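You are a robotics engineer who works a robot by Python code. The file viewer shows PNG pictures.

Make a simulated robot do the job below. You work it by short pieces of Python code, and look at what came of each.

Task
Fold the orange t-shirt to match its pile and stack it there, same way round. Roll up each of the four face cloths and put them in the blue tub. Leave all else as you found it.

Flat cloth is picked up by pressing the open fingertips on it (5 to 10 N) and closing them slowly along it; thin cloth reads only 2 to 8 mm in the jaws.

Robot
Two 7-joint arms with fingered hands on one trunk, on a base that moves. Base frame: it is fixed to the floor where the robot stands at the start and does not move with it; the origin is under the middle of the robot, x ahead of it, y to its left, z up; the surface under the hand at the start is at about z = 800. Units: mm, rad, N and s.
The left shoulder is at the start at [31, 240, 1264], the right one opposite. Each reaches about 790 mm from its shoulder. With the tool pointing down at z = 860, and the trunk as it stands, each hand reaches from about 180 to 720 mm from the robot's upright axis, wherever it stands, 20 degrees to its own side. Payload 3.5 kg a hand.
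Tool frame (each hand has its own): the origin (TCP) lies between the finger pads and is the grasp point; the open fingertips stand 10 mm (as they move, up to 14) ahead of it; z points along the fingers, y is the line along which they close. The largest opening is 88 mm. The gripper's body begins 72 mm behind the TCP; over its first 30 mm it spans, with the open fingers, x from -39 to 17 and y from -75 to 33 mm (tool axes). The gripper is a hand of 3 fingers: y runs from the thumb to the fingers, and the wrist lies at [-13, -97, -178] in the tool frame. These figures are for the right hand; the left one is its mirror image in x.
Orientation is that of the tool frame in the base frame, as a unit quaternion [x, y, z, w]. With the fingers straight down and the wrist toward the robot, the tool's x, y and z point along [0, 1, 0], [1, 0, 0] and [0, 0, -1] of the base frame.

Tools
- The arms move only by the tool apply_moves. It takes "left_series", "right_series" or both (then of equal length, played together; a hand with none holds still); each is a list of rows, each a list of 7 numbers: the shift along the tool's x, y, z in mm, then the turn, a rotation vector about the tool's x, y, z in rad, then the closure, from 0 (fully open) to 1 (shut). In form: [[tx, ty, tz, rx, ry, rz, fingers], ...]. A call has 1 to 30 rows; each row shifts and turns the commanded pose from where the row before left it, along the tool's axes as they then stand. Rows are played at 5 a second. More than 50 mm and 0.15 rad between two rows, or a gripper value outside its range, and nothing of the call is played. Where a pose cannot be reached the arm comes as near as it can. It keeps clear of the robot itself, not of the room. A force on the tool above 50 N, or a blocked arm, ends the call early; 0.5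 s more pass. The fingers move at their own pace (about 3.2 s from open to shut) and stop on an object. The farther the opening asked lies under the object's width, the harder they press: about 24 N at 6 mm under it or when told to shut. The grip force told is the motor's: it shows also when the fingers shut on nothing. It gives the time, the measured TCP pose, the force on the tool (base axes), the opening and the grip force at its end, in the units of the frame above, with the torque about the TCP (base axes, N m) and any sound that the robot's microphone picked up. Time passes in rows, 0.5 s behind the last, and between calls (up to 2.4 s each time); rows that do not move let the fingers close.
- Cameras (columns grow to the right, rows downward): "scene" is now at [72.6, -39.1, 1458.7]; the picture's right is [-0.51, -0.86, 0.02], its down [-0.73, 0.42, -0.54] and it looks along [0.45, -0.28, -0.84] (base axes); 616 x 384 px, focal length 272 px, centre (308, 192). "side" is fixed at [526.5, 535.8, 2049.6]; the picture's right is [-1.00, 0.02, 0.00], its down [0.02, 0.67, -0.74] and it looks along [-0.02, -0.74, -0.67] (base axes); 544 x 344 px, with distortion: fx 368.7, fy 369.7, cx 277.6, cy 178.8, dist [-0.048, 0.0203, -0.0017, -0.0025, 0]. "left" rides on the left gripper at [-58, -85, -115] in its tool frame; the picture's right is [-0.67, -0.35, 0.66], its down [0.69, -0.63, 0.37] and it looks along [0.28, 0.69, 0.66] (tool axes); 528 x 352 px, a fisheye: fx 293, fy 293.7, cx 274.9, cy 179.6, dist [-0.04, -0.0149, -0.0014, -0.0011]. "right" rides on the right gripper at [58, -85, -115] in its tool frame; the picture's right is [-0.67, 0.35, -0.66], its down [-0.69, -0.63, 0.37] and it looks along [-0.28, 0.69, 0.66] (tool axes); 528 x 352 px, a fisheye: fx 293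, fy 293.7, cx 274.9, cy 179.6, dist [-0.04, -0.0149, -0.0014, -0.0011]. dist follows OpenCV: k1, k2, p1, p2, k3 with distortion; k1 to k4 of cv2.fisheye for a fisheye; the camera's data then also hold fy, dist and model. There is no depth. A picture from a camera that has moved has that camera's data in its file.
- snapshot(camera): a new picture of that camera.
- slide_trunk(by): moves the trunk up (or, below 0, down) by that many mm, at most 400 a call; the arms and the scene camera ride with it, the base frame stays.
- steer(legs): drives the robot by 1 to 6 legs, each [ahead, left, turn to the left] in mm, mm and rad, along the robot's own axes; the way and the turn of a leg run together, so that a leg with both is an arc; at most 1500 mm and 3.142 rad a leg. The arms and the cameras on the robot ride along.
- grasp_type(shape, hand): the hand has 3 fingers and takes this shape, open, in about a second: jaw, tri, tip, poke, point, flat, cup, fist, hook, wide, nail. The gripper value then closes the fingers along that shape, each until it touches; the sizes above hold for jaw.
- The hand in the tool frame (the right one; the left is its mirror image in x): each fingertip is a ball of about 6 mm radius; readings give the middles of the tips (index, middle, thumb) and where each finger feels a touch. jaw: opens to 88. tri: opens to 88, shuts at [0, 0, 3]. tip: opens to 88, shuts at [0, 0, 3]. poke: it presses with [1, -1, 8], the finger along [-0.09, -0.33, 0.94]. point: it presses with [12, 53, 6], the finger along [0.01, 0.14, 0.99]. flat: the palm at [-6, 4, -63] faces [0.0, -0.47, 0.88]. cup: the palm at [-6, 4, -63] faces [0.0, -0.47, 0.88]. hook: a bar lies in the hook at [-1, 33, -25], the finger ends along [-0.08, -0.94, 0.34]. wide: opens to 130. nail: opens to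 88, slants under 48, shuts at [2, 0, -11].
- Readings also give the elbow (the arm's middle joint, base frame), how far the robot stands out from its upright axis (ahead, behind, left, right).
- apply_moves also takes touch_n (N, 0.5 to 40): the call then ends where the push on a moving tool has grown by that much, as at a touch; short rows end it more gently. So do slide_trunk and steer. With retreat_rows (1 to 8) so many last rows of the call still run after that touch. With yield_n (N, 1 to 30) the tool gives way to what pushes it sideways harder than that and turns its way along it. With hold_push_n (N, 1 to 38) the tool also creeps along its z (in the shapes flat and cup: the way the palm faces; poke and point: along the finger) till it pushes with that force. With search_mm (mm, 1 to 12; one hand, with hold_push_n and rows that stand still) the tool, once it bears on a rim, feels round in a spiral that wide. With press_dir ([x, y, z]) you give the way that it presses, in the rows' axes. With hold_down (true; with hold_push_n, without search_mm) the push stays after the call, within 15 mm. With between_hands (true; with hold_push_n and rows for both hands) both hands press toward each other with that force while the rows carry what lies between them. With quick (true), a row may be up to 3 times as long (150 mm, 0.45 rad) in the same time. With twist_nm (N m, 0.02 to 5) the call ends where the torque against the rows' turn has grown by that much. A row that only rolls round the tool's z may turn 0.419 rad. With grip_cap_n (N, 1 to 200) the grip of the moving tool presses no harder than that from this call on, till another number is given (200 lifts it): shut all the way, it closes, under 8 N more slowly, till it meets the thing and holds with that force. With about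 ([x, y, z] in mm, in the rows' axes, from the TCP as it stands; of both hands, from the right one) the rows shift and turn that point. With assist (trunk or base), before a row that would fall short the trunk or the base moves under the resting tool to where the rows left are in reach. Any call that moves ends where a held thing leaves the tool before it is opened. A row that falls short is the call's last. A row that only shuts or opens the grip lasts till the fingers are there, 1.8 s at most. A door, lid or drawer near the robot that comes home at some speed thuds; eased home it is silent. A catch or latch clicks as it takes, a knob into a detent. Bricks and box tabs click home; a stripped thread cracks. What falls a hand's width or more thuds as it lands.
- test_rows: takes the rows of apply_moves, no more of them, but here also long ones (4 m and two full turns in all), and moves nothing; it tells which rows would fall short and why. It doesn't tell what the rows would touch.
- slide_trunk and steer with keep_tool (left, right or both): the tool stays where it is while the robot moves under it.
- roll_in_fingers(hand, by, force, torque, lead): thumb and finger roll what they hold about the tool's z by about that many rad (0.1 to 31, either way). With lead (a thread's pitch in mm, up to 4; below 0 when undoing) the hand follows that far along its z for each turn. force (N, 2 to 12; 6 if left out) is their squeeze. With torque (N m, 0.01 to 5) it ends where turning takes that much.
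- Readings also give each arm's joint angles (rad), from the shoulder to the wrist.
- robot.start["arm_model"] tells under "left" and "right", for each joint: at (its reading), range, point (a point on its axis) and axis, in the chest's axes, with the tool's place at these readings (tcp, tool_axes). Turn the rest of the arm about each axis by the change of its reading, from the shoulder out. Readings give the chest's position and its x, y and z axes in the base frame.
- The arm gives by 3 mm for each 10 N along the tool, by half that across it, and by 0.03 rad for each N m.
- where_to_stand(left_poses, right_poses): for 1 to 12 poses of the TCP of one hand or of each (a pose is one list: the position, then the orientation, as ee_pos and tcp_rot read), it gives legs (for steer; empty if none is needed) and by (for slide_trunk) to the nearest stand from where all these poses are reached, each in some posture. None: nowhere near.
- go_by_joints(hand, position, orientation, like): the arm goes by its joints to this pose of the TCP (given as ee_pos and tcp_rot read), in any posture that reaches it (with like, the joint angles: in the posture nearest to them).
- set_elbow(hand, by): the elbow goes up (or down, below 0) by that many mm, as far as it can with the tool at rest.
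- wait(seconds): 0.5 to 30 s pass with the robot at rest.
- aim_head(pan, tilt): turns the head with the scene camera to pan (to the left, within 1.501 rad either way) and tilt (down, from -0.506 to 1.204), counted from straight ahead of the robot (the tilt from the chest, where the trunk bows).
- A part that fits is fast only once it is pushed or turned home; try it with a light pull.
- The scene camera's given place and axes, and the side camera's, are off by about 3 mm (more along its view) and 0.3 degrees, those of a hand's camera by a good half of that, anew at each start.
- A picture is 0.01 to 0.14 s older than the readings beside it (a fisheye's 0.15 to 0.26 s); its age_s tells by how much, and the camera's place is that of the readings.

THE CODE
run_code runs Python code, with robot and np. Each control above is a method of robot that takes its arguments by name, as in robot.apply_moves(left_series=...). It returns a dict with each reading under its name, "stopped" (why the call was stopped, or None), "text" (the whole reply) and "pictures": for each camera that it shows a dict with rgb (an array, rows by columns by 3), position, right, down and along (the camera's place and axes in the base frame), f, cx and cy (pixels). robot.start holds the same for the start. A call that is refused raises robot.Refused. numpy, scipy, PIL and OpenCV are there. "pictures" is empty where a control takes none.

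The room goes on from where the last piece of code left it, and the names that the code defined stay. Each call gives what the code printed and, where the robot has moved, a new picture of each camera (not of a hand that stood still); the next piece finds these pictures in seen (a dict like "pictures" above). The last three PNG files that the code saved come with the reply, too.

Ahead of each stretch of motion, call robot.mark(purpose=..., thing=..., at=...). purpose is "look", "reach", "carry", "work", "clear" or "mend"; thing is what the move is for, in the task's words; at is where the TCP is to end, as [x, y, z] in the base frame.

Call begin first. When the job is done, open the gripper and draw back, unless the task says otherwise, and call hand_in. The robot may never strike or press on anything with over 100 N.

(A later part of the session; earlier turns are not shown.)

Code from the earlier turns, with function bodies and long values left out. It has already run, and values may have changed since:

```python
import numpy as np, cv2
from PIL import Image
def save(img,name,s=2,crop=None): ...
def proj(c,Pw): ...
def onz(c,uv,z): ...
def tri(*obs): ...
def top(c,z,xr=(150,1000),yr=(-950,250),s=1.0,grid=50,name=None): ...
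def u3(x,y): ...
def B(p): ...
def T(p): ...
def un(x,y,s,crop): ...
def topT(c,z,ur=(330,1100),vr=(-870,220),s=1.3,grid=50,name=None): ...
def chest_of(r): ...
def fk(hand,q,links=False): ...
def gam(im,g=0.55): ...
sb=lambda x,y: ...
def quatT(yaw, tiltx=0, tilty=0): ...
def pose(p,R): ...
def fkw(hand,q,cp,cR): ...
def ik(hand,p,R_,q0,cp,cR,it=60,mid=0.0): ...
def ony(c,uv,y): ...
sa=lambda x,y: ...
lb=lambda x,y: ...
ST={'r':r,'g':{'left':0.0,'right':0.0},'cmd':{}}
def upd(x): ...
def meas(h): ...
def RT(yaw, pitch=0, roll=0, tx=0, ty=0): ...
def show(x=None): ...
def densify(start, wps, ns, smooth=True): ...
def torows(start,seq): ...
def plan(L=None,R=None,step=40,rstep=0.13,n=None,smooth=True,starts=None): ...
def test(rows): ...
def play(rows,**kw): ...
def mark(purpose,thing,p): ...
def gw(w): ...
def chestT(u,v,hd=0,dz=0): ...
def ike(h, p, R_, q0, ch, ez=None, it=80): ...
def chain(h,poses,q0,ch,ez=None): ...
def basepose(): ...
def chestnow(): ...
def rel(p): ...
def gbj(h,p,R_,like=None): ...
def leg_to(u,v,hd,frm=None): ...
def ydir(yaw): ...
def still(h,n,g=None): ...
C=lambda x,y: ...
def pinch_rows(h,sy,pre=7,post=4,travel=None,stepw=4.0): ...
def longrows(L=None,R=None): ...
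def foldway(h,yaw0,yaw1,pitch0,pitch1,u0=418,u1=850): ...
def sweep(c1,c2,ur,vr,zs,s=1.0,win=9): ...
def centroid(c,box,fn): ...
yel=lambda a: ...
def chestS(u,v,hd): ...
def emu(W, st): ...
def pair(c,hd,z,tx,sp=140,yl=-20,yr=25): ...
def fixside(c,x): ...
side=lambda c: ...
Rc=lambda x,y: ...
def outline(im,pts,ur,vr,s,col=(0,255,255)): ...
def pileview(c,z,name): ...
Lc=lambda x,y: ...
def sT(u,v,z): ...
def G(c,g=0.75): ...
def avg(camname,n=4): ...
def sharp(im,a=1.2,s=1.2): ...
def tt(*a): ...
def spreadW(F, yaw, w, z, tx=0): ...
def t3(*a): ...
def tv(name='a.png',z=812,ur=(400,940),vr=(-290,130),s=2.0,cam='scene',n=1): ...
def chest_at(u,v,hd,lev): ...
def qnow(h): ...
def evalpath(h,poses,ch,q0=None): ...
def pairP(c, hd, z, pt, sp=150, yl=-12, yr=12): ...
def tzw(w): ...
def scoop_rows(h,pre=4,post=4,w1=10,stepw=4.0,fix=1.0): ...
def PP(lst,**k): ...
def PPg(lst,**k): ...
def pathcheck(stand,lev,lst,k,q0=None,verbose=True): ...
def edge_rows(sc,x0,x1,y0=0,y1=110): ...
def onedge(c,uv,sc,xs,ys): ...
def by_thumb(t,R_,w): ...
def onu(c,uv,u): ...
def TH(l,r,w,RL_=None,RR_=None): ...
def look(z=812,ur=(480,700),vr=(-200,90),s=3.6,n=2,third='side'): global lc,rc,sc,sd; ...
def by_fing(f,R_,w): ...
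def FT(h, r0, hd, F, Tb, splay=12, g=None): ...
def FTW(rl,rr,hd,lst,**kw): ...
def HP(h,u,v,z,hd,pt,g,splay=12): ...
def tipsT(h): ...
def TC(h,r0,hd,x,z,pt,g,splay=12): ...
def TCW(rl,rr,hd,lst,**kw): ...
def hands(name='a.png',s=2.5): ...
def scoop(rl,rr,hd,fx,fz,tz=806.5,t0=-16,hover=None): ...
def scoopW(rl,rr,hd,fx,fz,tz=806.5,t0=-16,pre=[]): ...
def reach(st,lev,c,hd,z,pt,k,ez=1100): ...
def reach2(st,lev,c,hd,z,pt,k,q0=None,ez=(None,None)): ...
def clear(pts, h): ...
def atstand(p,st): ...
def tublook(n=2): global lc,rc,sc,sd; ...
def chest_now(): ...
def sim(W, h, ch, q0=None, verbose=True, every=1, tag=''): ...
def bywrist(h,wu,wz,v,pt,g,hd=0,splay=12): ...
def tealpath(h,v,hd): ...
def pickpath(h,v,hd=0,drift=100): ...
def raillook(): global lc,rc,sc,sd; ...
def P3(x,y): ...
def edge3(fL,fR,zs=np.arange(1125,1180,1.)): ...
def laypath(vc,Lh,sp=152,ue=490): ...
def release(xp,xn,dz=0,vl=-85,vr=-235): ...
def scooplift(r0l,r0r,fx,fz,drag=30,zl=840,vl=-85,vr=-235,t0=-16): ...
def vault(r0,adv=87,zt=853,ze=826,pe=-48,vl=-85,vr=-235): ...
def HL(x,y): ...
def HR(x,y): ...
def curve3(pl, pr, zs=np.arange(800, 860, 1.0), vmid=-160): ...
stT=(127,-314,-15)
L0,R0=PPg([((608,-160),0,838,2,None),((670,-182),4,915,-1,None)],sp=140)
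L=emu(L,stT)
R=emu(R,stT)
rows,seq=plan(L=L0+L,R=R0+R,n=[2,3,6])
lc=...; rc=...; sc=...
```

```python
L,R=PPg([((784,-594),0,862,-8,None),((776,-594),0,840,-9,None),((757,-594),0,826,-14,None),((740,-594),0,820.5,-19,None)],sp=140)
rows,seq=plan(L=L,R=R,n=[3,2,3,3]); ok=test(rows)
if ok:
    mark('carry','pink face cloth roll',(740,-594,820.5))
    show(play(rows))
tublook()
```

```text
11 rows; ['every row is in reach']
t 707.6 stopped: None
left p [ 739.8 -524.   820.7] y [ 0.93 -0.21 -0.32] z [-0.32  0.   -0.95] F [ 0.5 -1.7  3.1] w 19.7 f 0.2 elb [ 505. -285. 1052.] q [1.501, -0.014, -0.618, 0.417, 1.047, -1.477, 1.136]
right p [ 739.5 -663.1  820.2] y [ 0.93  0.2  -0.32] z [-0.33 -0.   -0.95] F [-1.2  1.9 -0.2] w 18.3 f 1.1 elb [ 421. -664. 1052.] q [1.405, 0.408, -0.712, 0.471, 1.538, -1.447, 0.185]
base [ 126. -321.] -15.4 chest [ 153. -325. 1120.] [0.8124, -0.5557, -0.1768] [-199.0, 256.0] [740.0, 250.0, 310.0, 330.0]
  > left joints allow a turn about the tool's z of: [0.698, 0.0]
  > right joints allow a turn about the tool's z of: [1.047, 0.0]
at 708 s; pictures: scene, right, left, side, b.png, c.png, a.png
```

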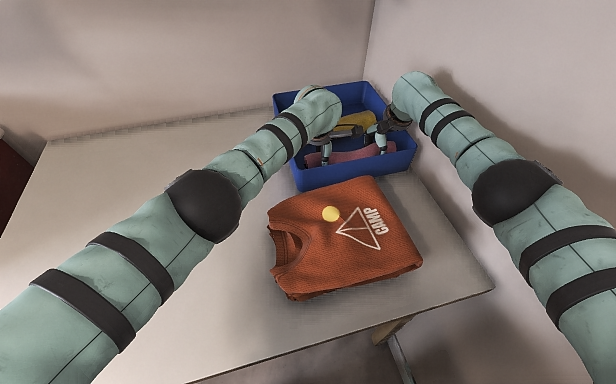

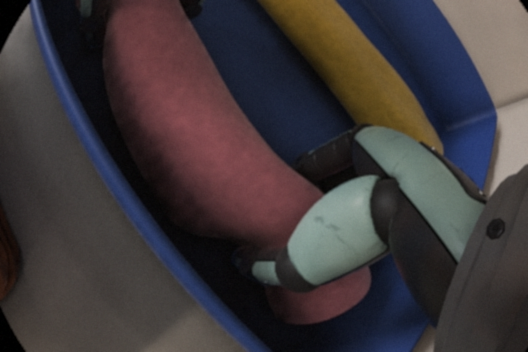

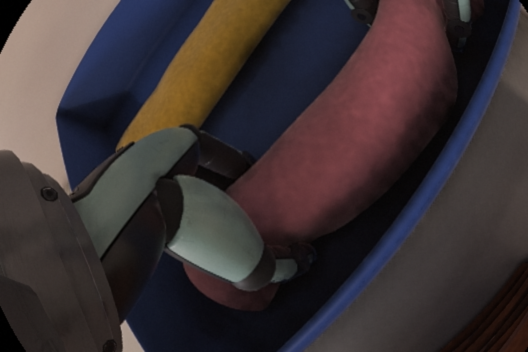

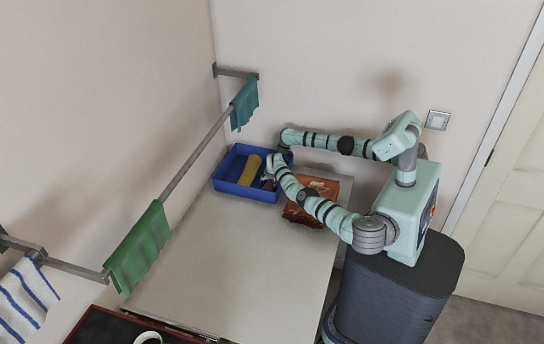

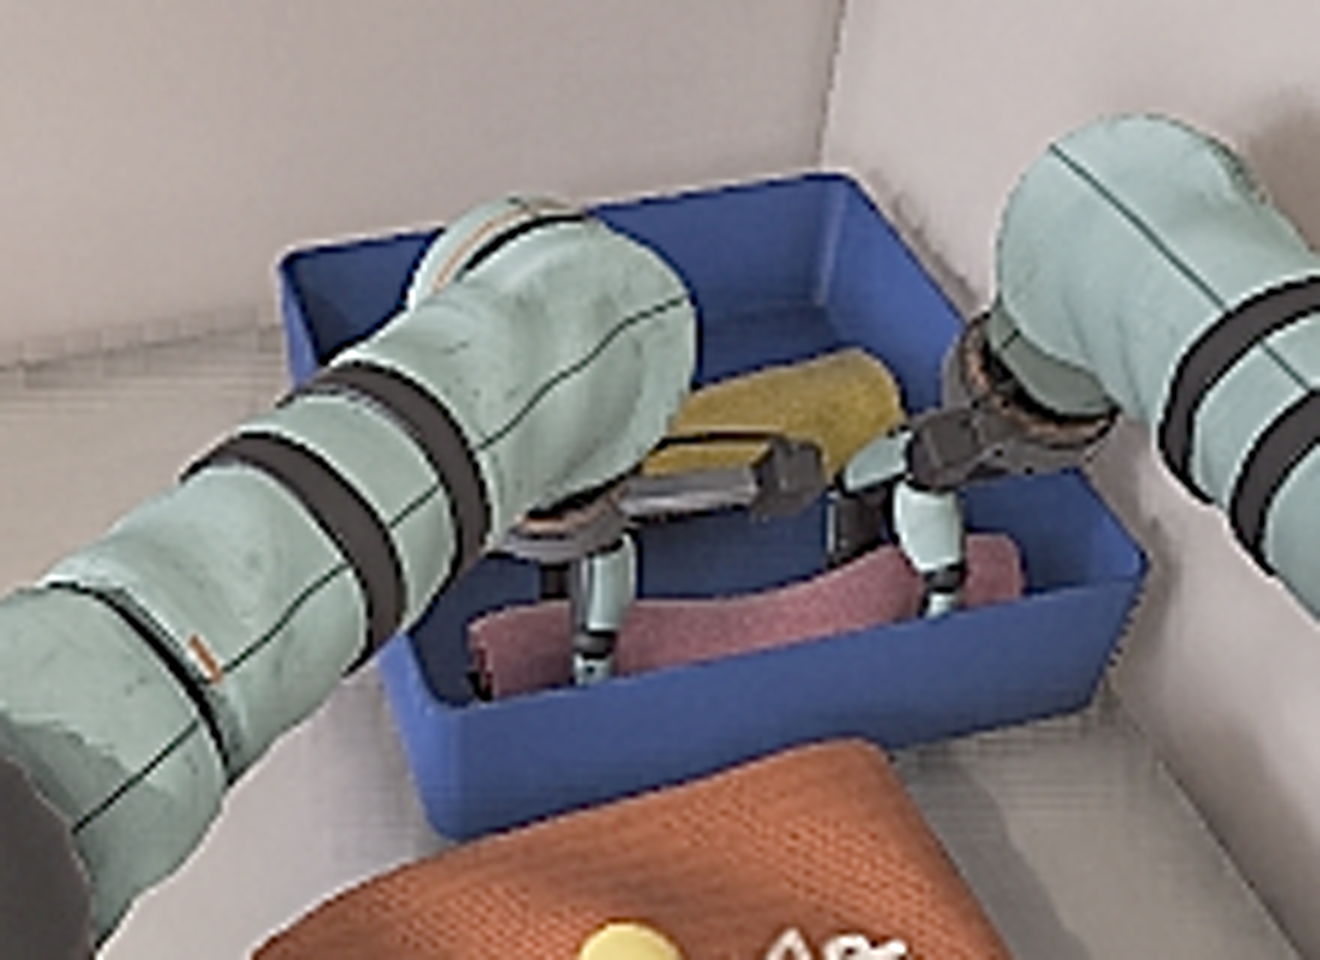

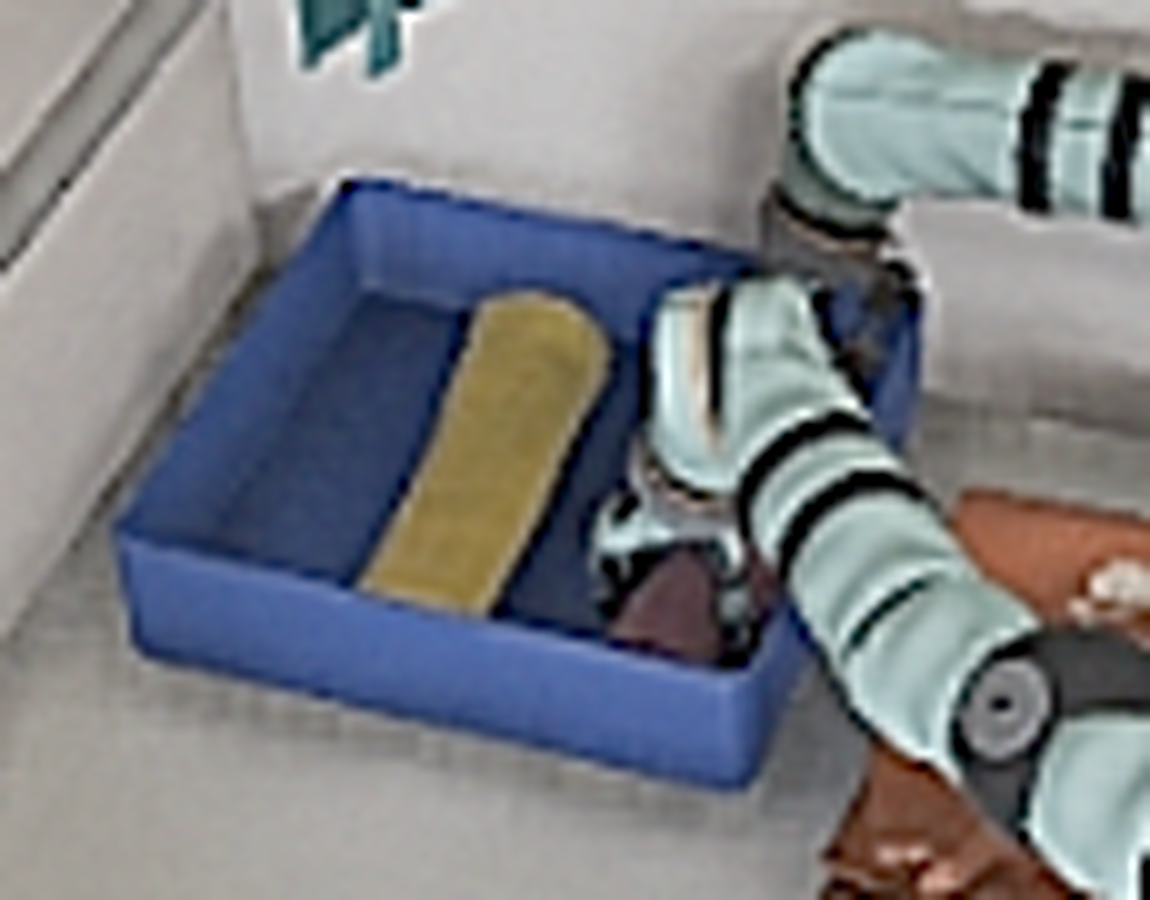

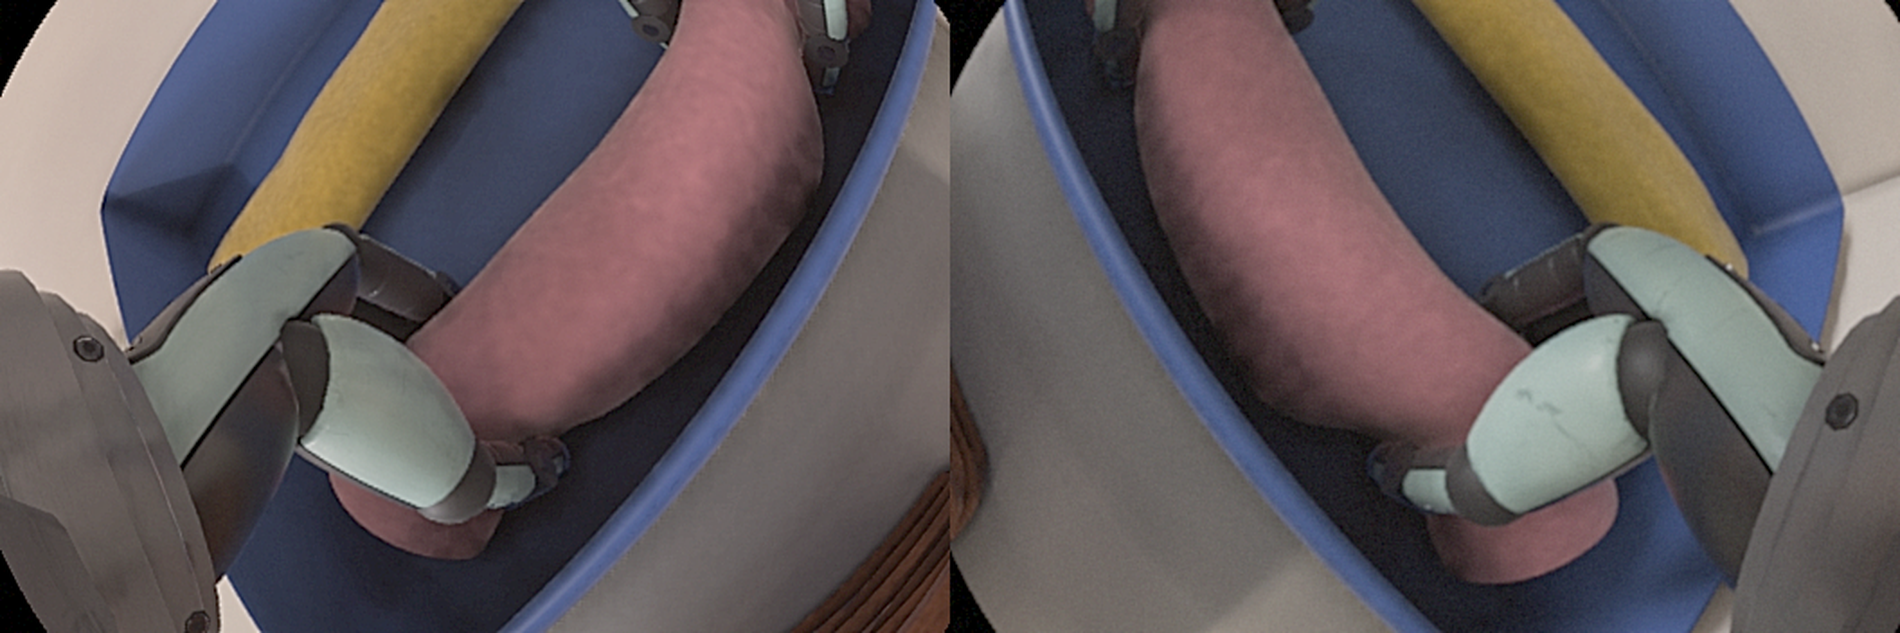

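```python
L,R=PPg([((745,-594),0,823,-16,gw(40)),((754,-594),0,826,-12,gw(66)),((756,-594),0,842,-12,gw(72)),((765,-594),0,935,-10,gw(72))],sp=140)
rows,seq=plan(L=L,R=R,n=[4,5,3,4]); ok=test(rows)
if ok:
    mark('clear','pink face cloth roll',(765,-594,935))
    show(play(rows))
tublook()
```

```text
16 rows; ['every row is in reach']
t 712.1 stopped: None
left p [ 763.9 -519.4  935.6] y [ 0.96 -0.21 -0.17] z [-0.18 -0.01 -0.98] F [-1.  -3.  -1.2] w 72.8 f 0.2 elb [ 528. -260. 1079.] q [1.56, 0.112, -0.604, 0.728, 1.101, -1.745, 1.321]
right p [ 761.5 -661.   937. ] y [ 0.96  0.21 -0.17] z [-0.17 -0.   -0.98] F [-0.6  1.5  0. ] w 72.8 f 0.1 elb [ 412. -702. 1088.] q [1.47, 0.569, -0.705, 0.773, 1.609, -1.546, 0.367]
base [ 126. -321.] -15.4 chest [ 153. -322. 1121.] [0.8124, -0.5558, -0.1764] [-199.0, 256.0] [770.0, 250.0, 310.0, 370.0]
  > left joints allow a turn about the tool's z of: [0.873, -0.349]
  > right joints allow a turn about the tool's z of: [1.222, -0.175]
  > the right forearm leant on something, up to 14 N
at 712 s; pictures: scene, right, left, side, b.png, c.png, a.png
```

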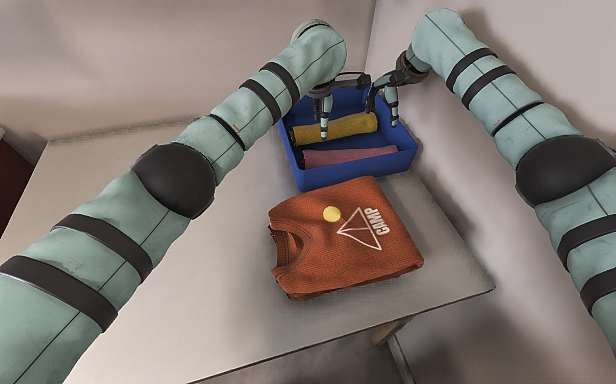

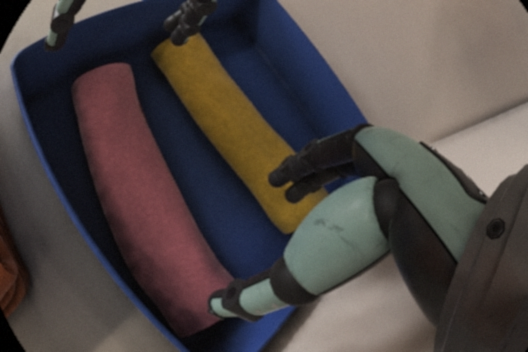

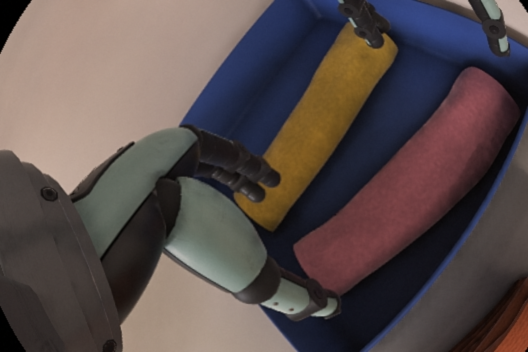

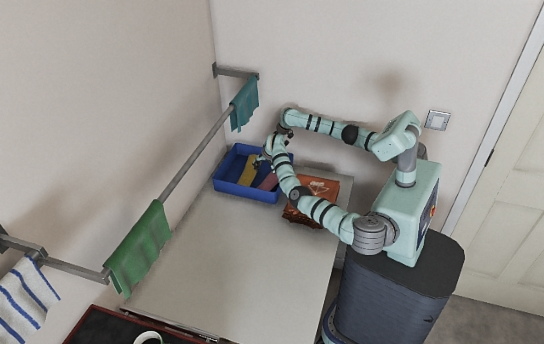

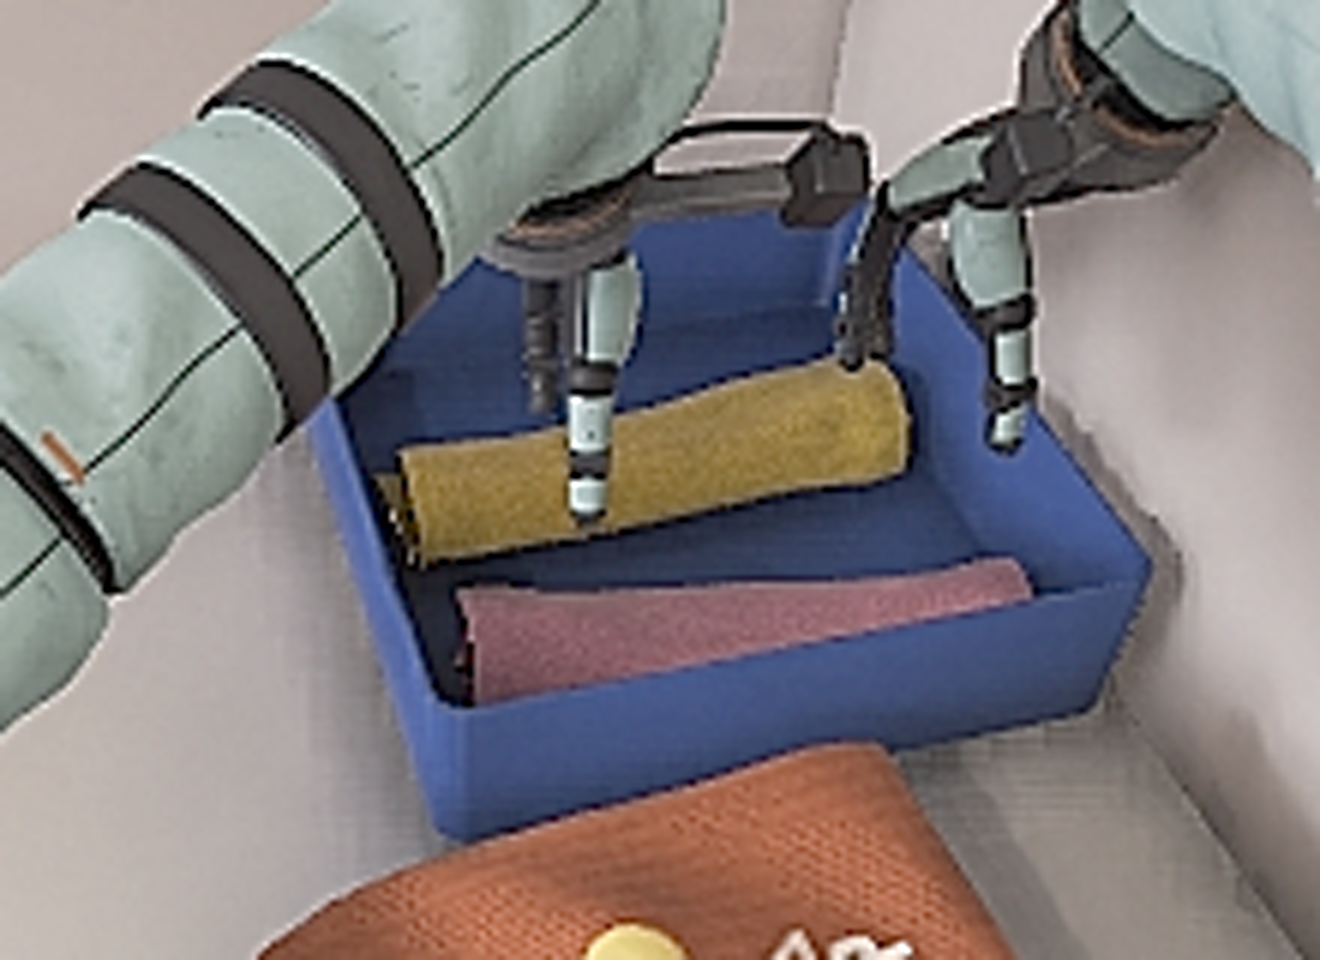

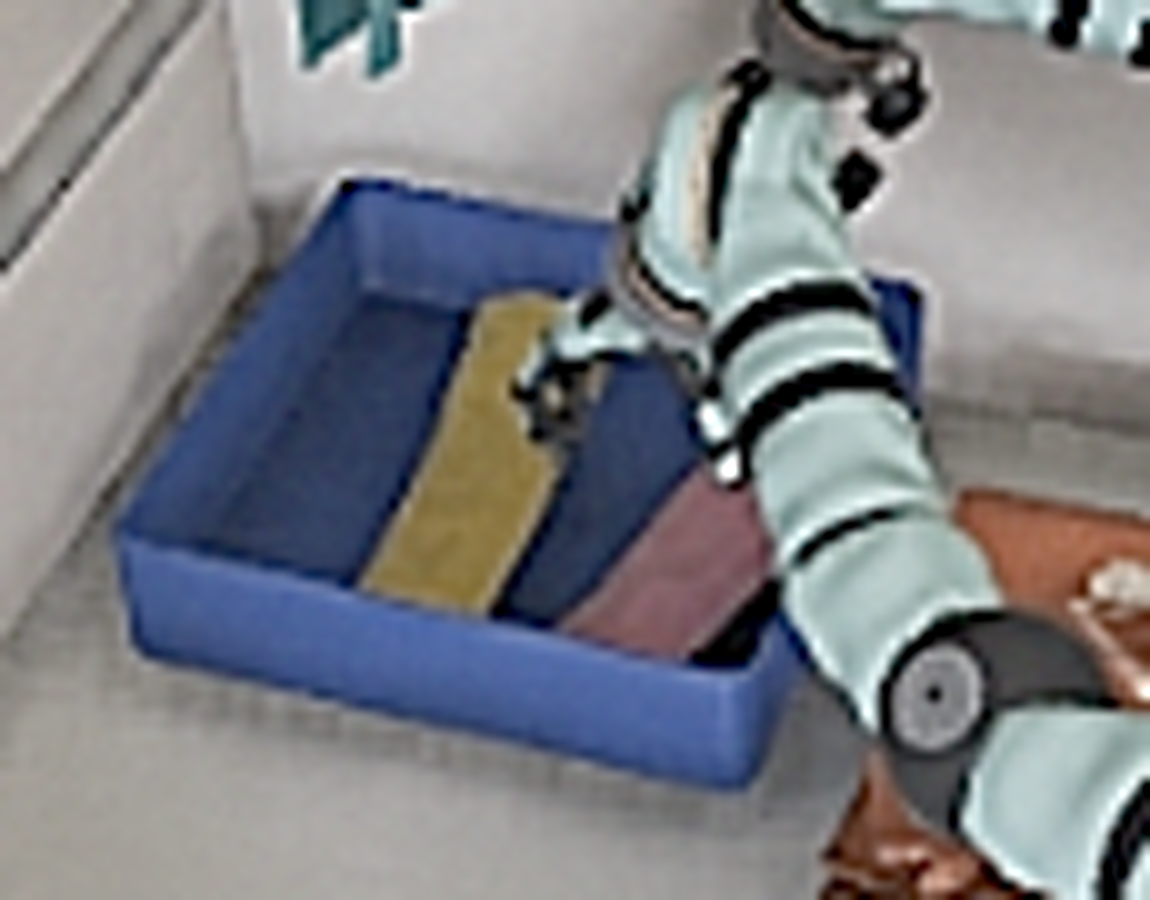

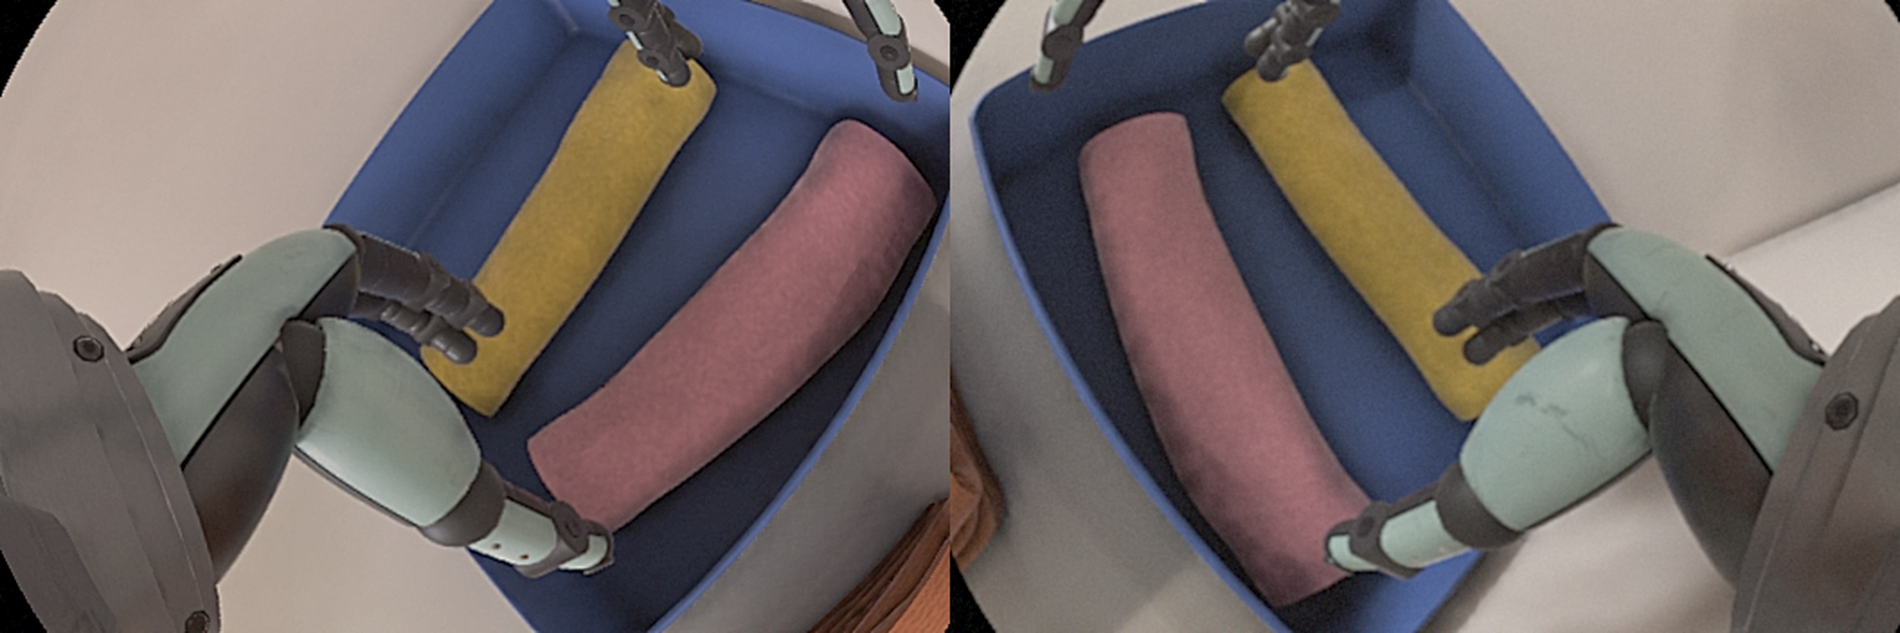

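```python
ims=[]
for c in (lc,rc):
    d=dict(c); d['rgb']=gam(sharp(c['rgb']),0.6); ims.append(topT(d,825,(680,1020),(-760,-430),2.6,grid=25))
Image.fromarray(np.hstack(ims).astype(np.uint8)).save('a.png')
res=[]
QL=[1.8,.3,-1.6,.6,-.5,-1.5,2.6]; QR=[1.4,.4,-.5,.6,.3,1.,-.5]
for hd in (-15,-22):
 for lev in (-160,-190,-215):
  for v0 in (-240,-265,-290):
   for h0 in (-12,-15,-18,-21):
    ch=chest_at(125,v0,h0,lev); o=[]
    for h,v,q0 in (('left',-520,QL),('right',-665,QR)):
        p,R_,g=HP(h,868,v,1172,hd,110,1); q,e,pts=ike(h,p,R_,q0,ch,None,it=30); o.append((e,q[3],pts))
    if max(o[0][0],o[1][0])<1 and min(o[0][1],o[1][1])>0.38:
        pts=o[1][2]; mid=(pts[1]+pts[5])/2; r=294*np.sin(o[1][1]/2)
        res.append((mid[1]-r,hd,lev,v0,h0,round(o[0][1],2),round(o[1][1],2),mid.round(0),round(r)))
for r in sorted(res,key=lambda x:-x[0])[:14]: print(round(r[0]),r[1:])
```

```text
-634 (-22, -215, -240, -21, np.float64(0.77), np.float64(0.42), array([ 446., -573., 1030.]), 61)
-663 (-22, -190, -265, -18, np.float64(0.64), np.float64(0.55), array([ 447., -583., 1044.]), 80)
-665 (-22, -215, -265, -21, np.float64(0.94), np.float64(0.54), array([ 446., -586., 1030.]), 79)
-665 (-15, -190, -265, -18, np.float64(0.6), np.float64(0.5), array([ 446., -592., 1044.]), 73)
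-667 (-15, -215, -265, -21, np.float64(0.91), np.float64(0.5), array([ 445., -594., 1030.]), 73)
-667 (-22, -215, -240, -18, np.float64(0.56), np.float64(0.66), array([ 452., -572., 1029.]), 95)
-669 (-15, -215, -240, -18, np.float64(0.5), np.float64(0.61), array([ 452., -581., 1029.]), 89)
-687 (-22, -190, -290, -18, np.float64(0.83), np.float64(0.63), array([ 447., -596., 1044.]), 91)
-688 (-22, -215, -290, -21, np.float64(1.07), np.float64(0.62), array([ 446., -598., 1030.]), 90)
-690 (-22, -215, -265, -18, np.float64(0.79), np.float64(0.73), array([ 452., -585., 1029.]), 106)
-692 (-15, -190, -290, -18, np.float64(0.81), np.float64(0.6), array([ 446., -604., 1044.]), 88)
-693 (-15, -215, -290, -21, np.float64(1.06), np.float64(0.6), array([ 445., -607., 1030.]), 87)
-695 (-15, -215, -265, -18, np.float64(0.77), np.float64(0.7), array([ 451., -593., 1029.]), 101)
-708 (-22, -215, -265, -15, np.float64(0.6), np.float64(0.87), array([ 459., -584., 1028.]), 124)
at 712 s; pictures: a.png
```

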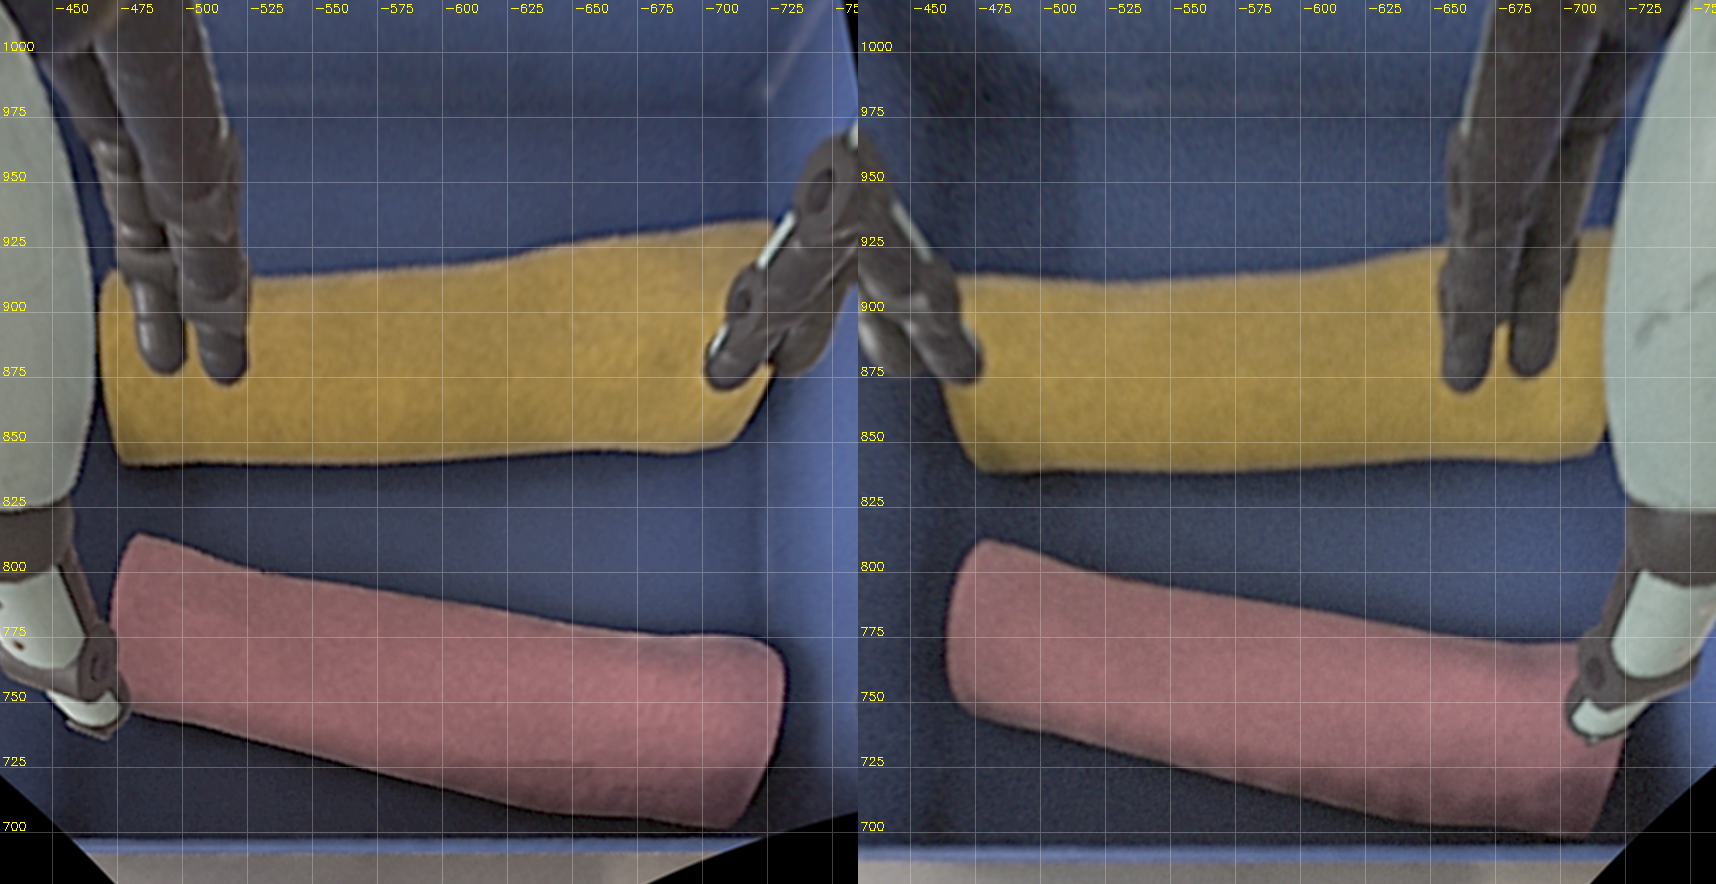

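```python
stP=(125,-265,-18)
mark('reach','teal face cloth',(857,-592,1161))
show(upd(robot.steer(legs=[leg_to(60,-235,-18)])))
show(upd(robot.slide_trunk(by=-52,keep_tool='both')))
hdP=-15
L=[bywrist('left',wu,wz,-520,pt,gw(50),hd=hd) for wu,wz,pt,hd in [(722,1075,20,-4),(730,1020,50,-8),(728,992,85,-12),(728,1005,110,hdP)]]
R=[bywrist('right',wu,wz,-665,pt,gw(50),hd=hd) for wu,wz,pt,hd in [(718,1075,20,-4),(720,1020,50,-8),(715,992,85,-12),(712,1005,110,hdP)]]
print([w[0].round(0) for w in L],[w[0].round(0) for w in R])
L=emu(L,stP);R=emu(R,stP)
rows,seq=plan(L=L,R=R); test(rows)
for h in ('left','right'): sim(seq[h],h,chest_now(),every=3)
```

```text
t 713.9 stopped: None
left p [ 685.9 -464.5  935.5] y [ 0.95 -0.25 -0.17] z [-0.18  0.   -0.98] F [-0.4 -0.7 -0.4] w 72.8 f 0.1 elb [ 463. -194. 1078.] q [1.559, 0.113, -0.604, 0.731, 1.103, -1.749, 1.325]
right p [ 678.1 -606.3  936.3] y [ 0.97  0.17 -0.17] z [-0.17  0.01 -0.98] F [-0.9  1.2  0.5] w 72.8 f 0.0 elb [ 328. -629. 1088.] q [1.47, 0.567, -0.705, 0.768, 1.609, -1.545, 0.363]
base [  62. -234.] -17.8 chest [  85. -241. 1121.] [0.7869, -0.5913, -0.1764] [-199.0, 255.0] [770.0, 250.0, 310.0, 370.0]
  > the right forearm leant on something, up to 10 N
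t 715.4 stopped: None
left p [ 685.1 -464.5  937.4] y [ 0.95 -0.25 -0.17] z [-0.18  0.   -0.98] F [-0.9 -0.7 -1.6] w 72.8 f 0.1 elb [ 492. -193. 1027.] q [1.646, 0.173, -0.522, 0.935, 1.223, -2.044, 1.499]
right p [ 677.  -606.8  937.6] y [ 0.97  0.17 -0.17] z [-0.17  0.01 -0.98] F [-2.2  0.5  0.5] w 72.8 f 0.2 elb [ 338. -659. 1045.] q [1.56, 0.688, -0.67, 0.983, 1.703, -1.733, 0.562]
base [  62. -234.] -17.8 chest [ 106. -248. 1064.] [0.7741, -0.5817, -0.25] [-147.0, 307.0] [770.0, 250.0, 310.0, 400.0]
[array([ 867., -520.,  939.]), array([ 919., -520.,  976.]), array([ 902., -520., 1068.]), array([ 851., -520., 1152.])] [array([ 867., -665.,  939.]), array([ 918., -665.,  976.]), array([ 903., -665., 1068.]), array([ 852., -665., 1152.])]
19 rows; ['every row is in reach']
 l 2 [ 767. -482.  938.] e0 m0.55 [ 1.8  0.1 -0.7  0.6  0.9 -1.5  1.2] elb [ 487. -212. 1054.] wr [ 653. -442. 1102.] pile 184 rim 227 wall 328
 l 5 [ 819. -486.  942.] e0 m0.49 [ 1.8  0.1 -0.9  0.5  0.6 -1.1  1.2] elb [ 486. -213. 1048.] wr [ 661. -440. 1061.] pile 161 rim 186 wall 330
 l 8 [ 854. -486.  966.] e0 m0.49 [ 1.7  0.2 -1.1  0.5  0.2 -0.9  1.5] elb [ 490. -206. 1039.] wr [ 669. -430. 1030.] pile 136 rim 155 wall 340
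 l 11 [ 853. -486. 1007.] e0 m0.64 [ 1.7  0.2 -1.2  0.7 -0.2 -1.   1.9] elb [ 501. -184. 1026.] wr [ 661. -421. 1002.] pile 109 rim 132 wall 349
 l 14 [ 840. -486. 1068.] e0 m0.63 [ 1.7  0.3 -1.3  0.7 -0.6 -1.1  2.3] elb [ 502. -183. 1028.] wr [ 665. -416.  992.] pile 101 rim 124 wall 354
 l 17 [ 805. -486. 1131.] e0 m0.49 [ 1.7  0.3 -1.3  0.6 -0.8 -1.3  2.5] elb [ 501. -186. 1035.] wr [ 666. -418.  999.] pile 108 rim 129 wall 352
 l 18 [ 788. -486. 1152.] e0 m0.44 [ 1.7  0.3 -1.3  0.7 -0.9 -1.4  2.6] elb [ 501. -186. 1039.] wr [ 665. -420. 1005.] pile 114 rim 134 wall 350
 r 2 [ 766. -626.  938.] e0 m0.56 [ 1.6  0.5 -0.7  0.6  1.5 -1.2  0.1] elb [ 367. -618. 1054.] wr [ 648. -652. 1101.] pile 168 rim 227 wall 118
 r 5 [ 820. -631.  942.] e0 m0.39 [ 1.6  0.5 -0.6  0.4  1.4 -0.7 -0.2] elb [ 375. -597. 1046.] wr [ 657. -650. 1061.] pile 153 rim 186 wall 120
 r 8 [ 853. -631.  966.] e0 m0.31 [ 1.6  0.4 -0.5  0.3  1.5 -0.3 -0.6] elb [ 380. -581. 1035.] wr [ 661. -640. 1030.] pile 137 rim 155 wall 130
 r 11 [ 853. -631. 1007.] e0 m0.55 [ 1.5  0.5 -0.8  0.6  1.3  0.2 -0.6] elb [ 364. -609. 1008.] wr [ 651. -630. 1002.] pile 110 rim 132 wall 140
 r 14 [ 841. -631. 1068.] e0 m0.51 [ 1.5  0.5 -0.9  0.5  1.1  0.7 -0.6] elb [ 367. -603. 1010.] wr [ 653. -625.  992.] pile 100 rim 121 wall 145
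 r 17 [ 806. -631. 1131.] e0 m0.54 [ 1.5  0.5 -0.9  0.6  0.9  1.  -0.7] elb [ 366. -607. 1012.] wr [ 652. -626.  999.] pile 107 rim 128 wall 144
 r 18 [ 790. -631. 1152.] e0 m0.57 [ 1.5  0.5 -0.9  0.6  0.9  1.1 -0.7] elb [ 363. -613. 1012.] wr [ 650. -628. 1005.] pile 113 rim 135 wall 142
at 715 s; pictures: scene, right, left, side
```

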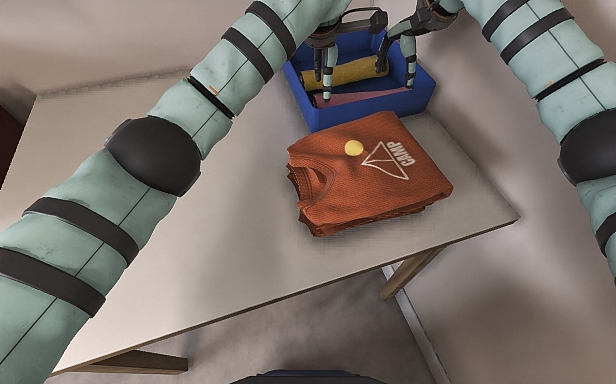

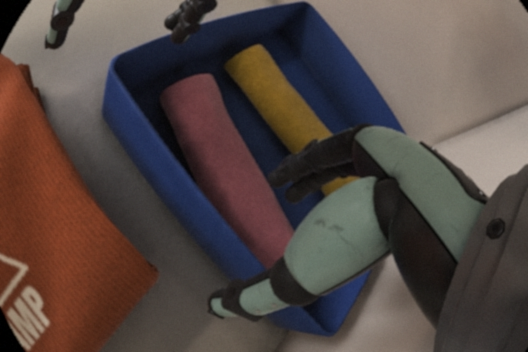

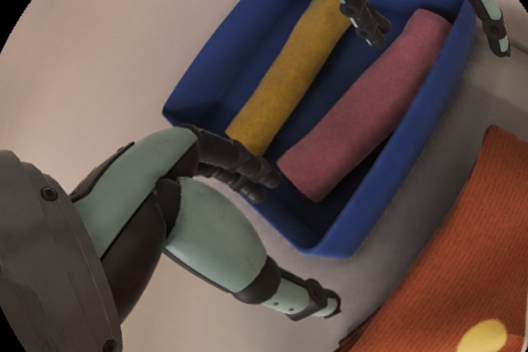

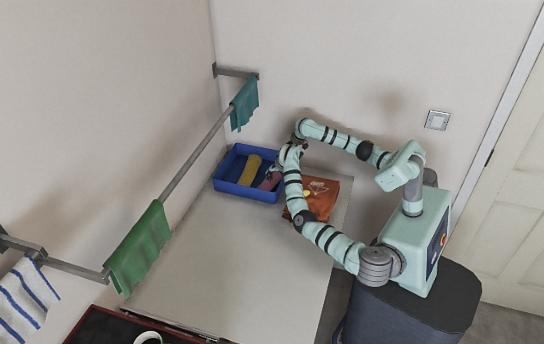

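```python
show(play(rows))
upd(robot.aim_head(pan=0.0,tilt=0.35))
for h in ('left','right'): print(h,atstand(T(ST['r'][h+'_elbow']),stP).round(0),atstand(meas(h)[0],stP).round(0))
raillook(); save(gam(sharp(sc['rgb'],.6),0.8),'c.png',2.4)
```

```text
t 719.8 stopped: None
left p [ 789.3 -486.3 1150.3] y [-0.38 -0.12  0.92] z [ 0.91 -0.24  0.34] F [ 5.7 -1.7 -1.2] w 50.8 f 0.0 elb [ 499. -183. 1035.] q [1.714, 0.264, -1.272, 0.679, -0.916, -1.382, 2.534]
right p [ 791.4 -630.2 1151.1] y [-0.27  0.29  0.92] z [ 0.91 -0.24  0.34] F [-6.8  3.8  1.7] w 49.9 f 0.1 elb [ 380. -520.  990.] q [1.553, 0.031, 0.941, 0.618, 2.452, -1.047, -2.688]
base [  62. -234.] -17.8 chest [ 108. -248. 1064.] [0.7738, -0.5815, -0.2512] [-147.0, 307.0] [840.0, 250.0, 300.0, 310.0]
  > left joints allow a turn about the tool's z of: [2.269, -0.175]
  > right joints allow a turn about the tool's z of: [0.698, -4.363]
left [ 563. -216. 1036.] [ 852. -520. 1150.]
right [ 443. -553.  990.] [ 853. -664. 1151.]
at 721 s; pictures: scene, right, left, side, a.png, b.png, c.png
```

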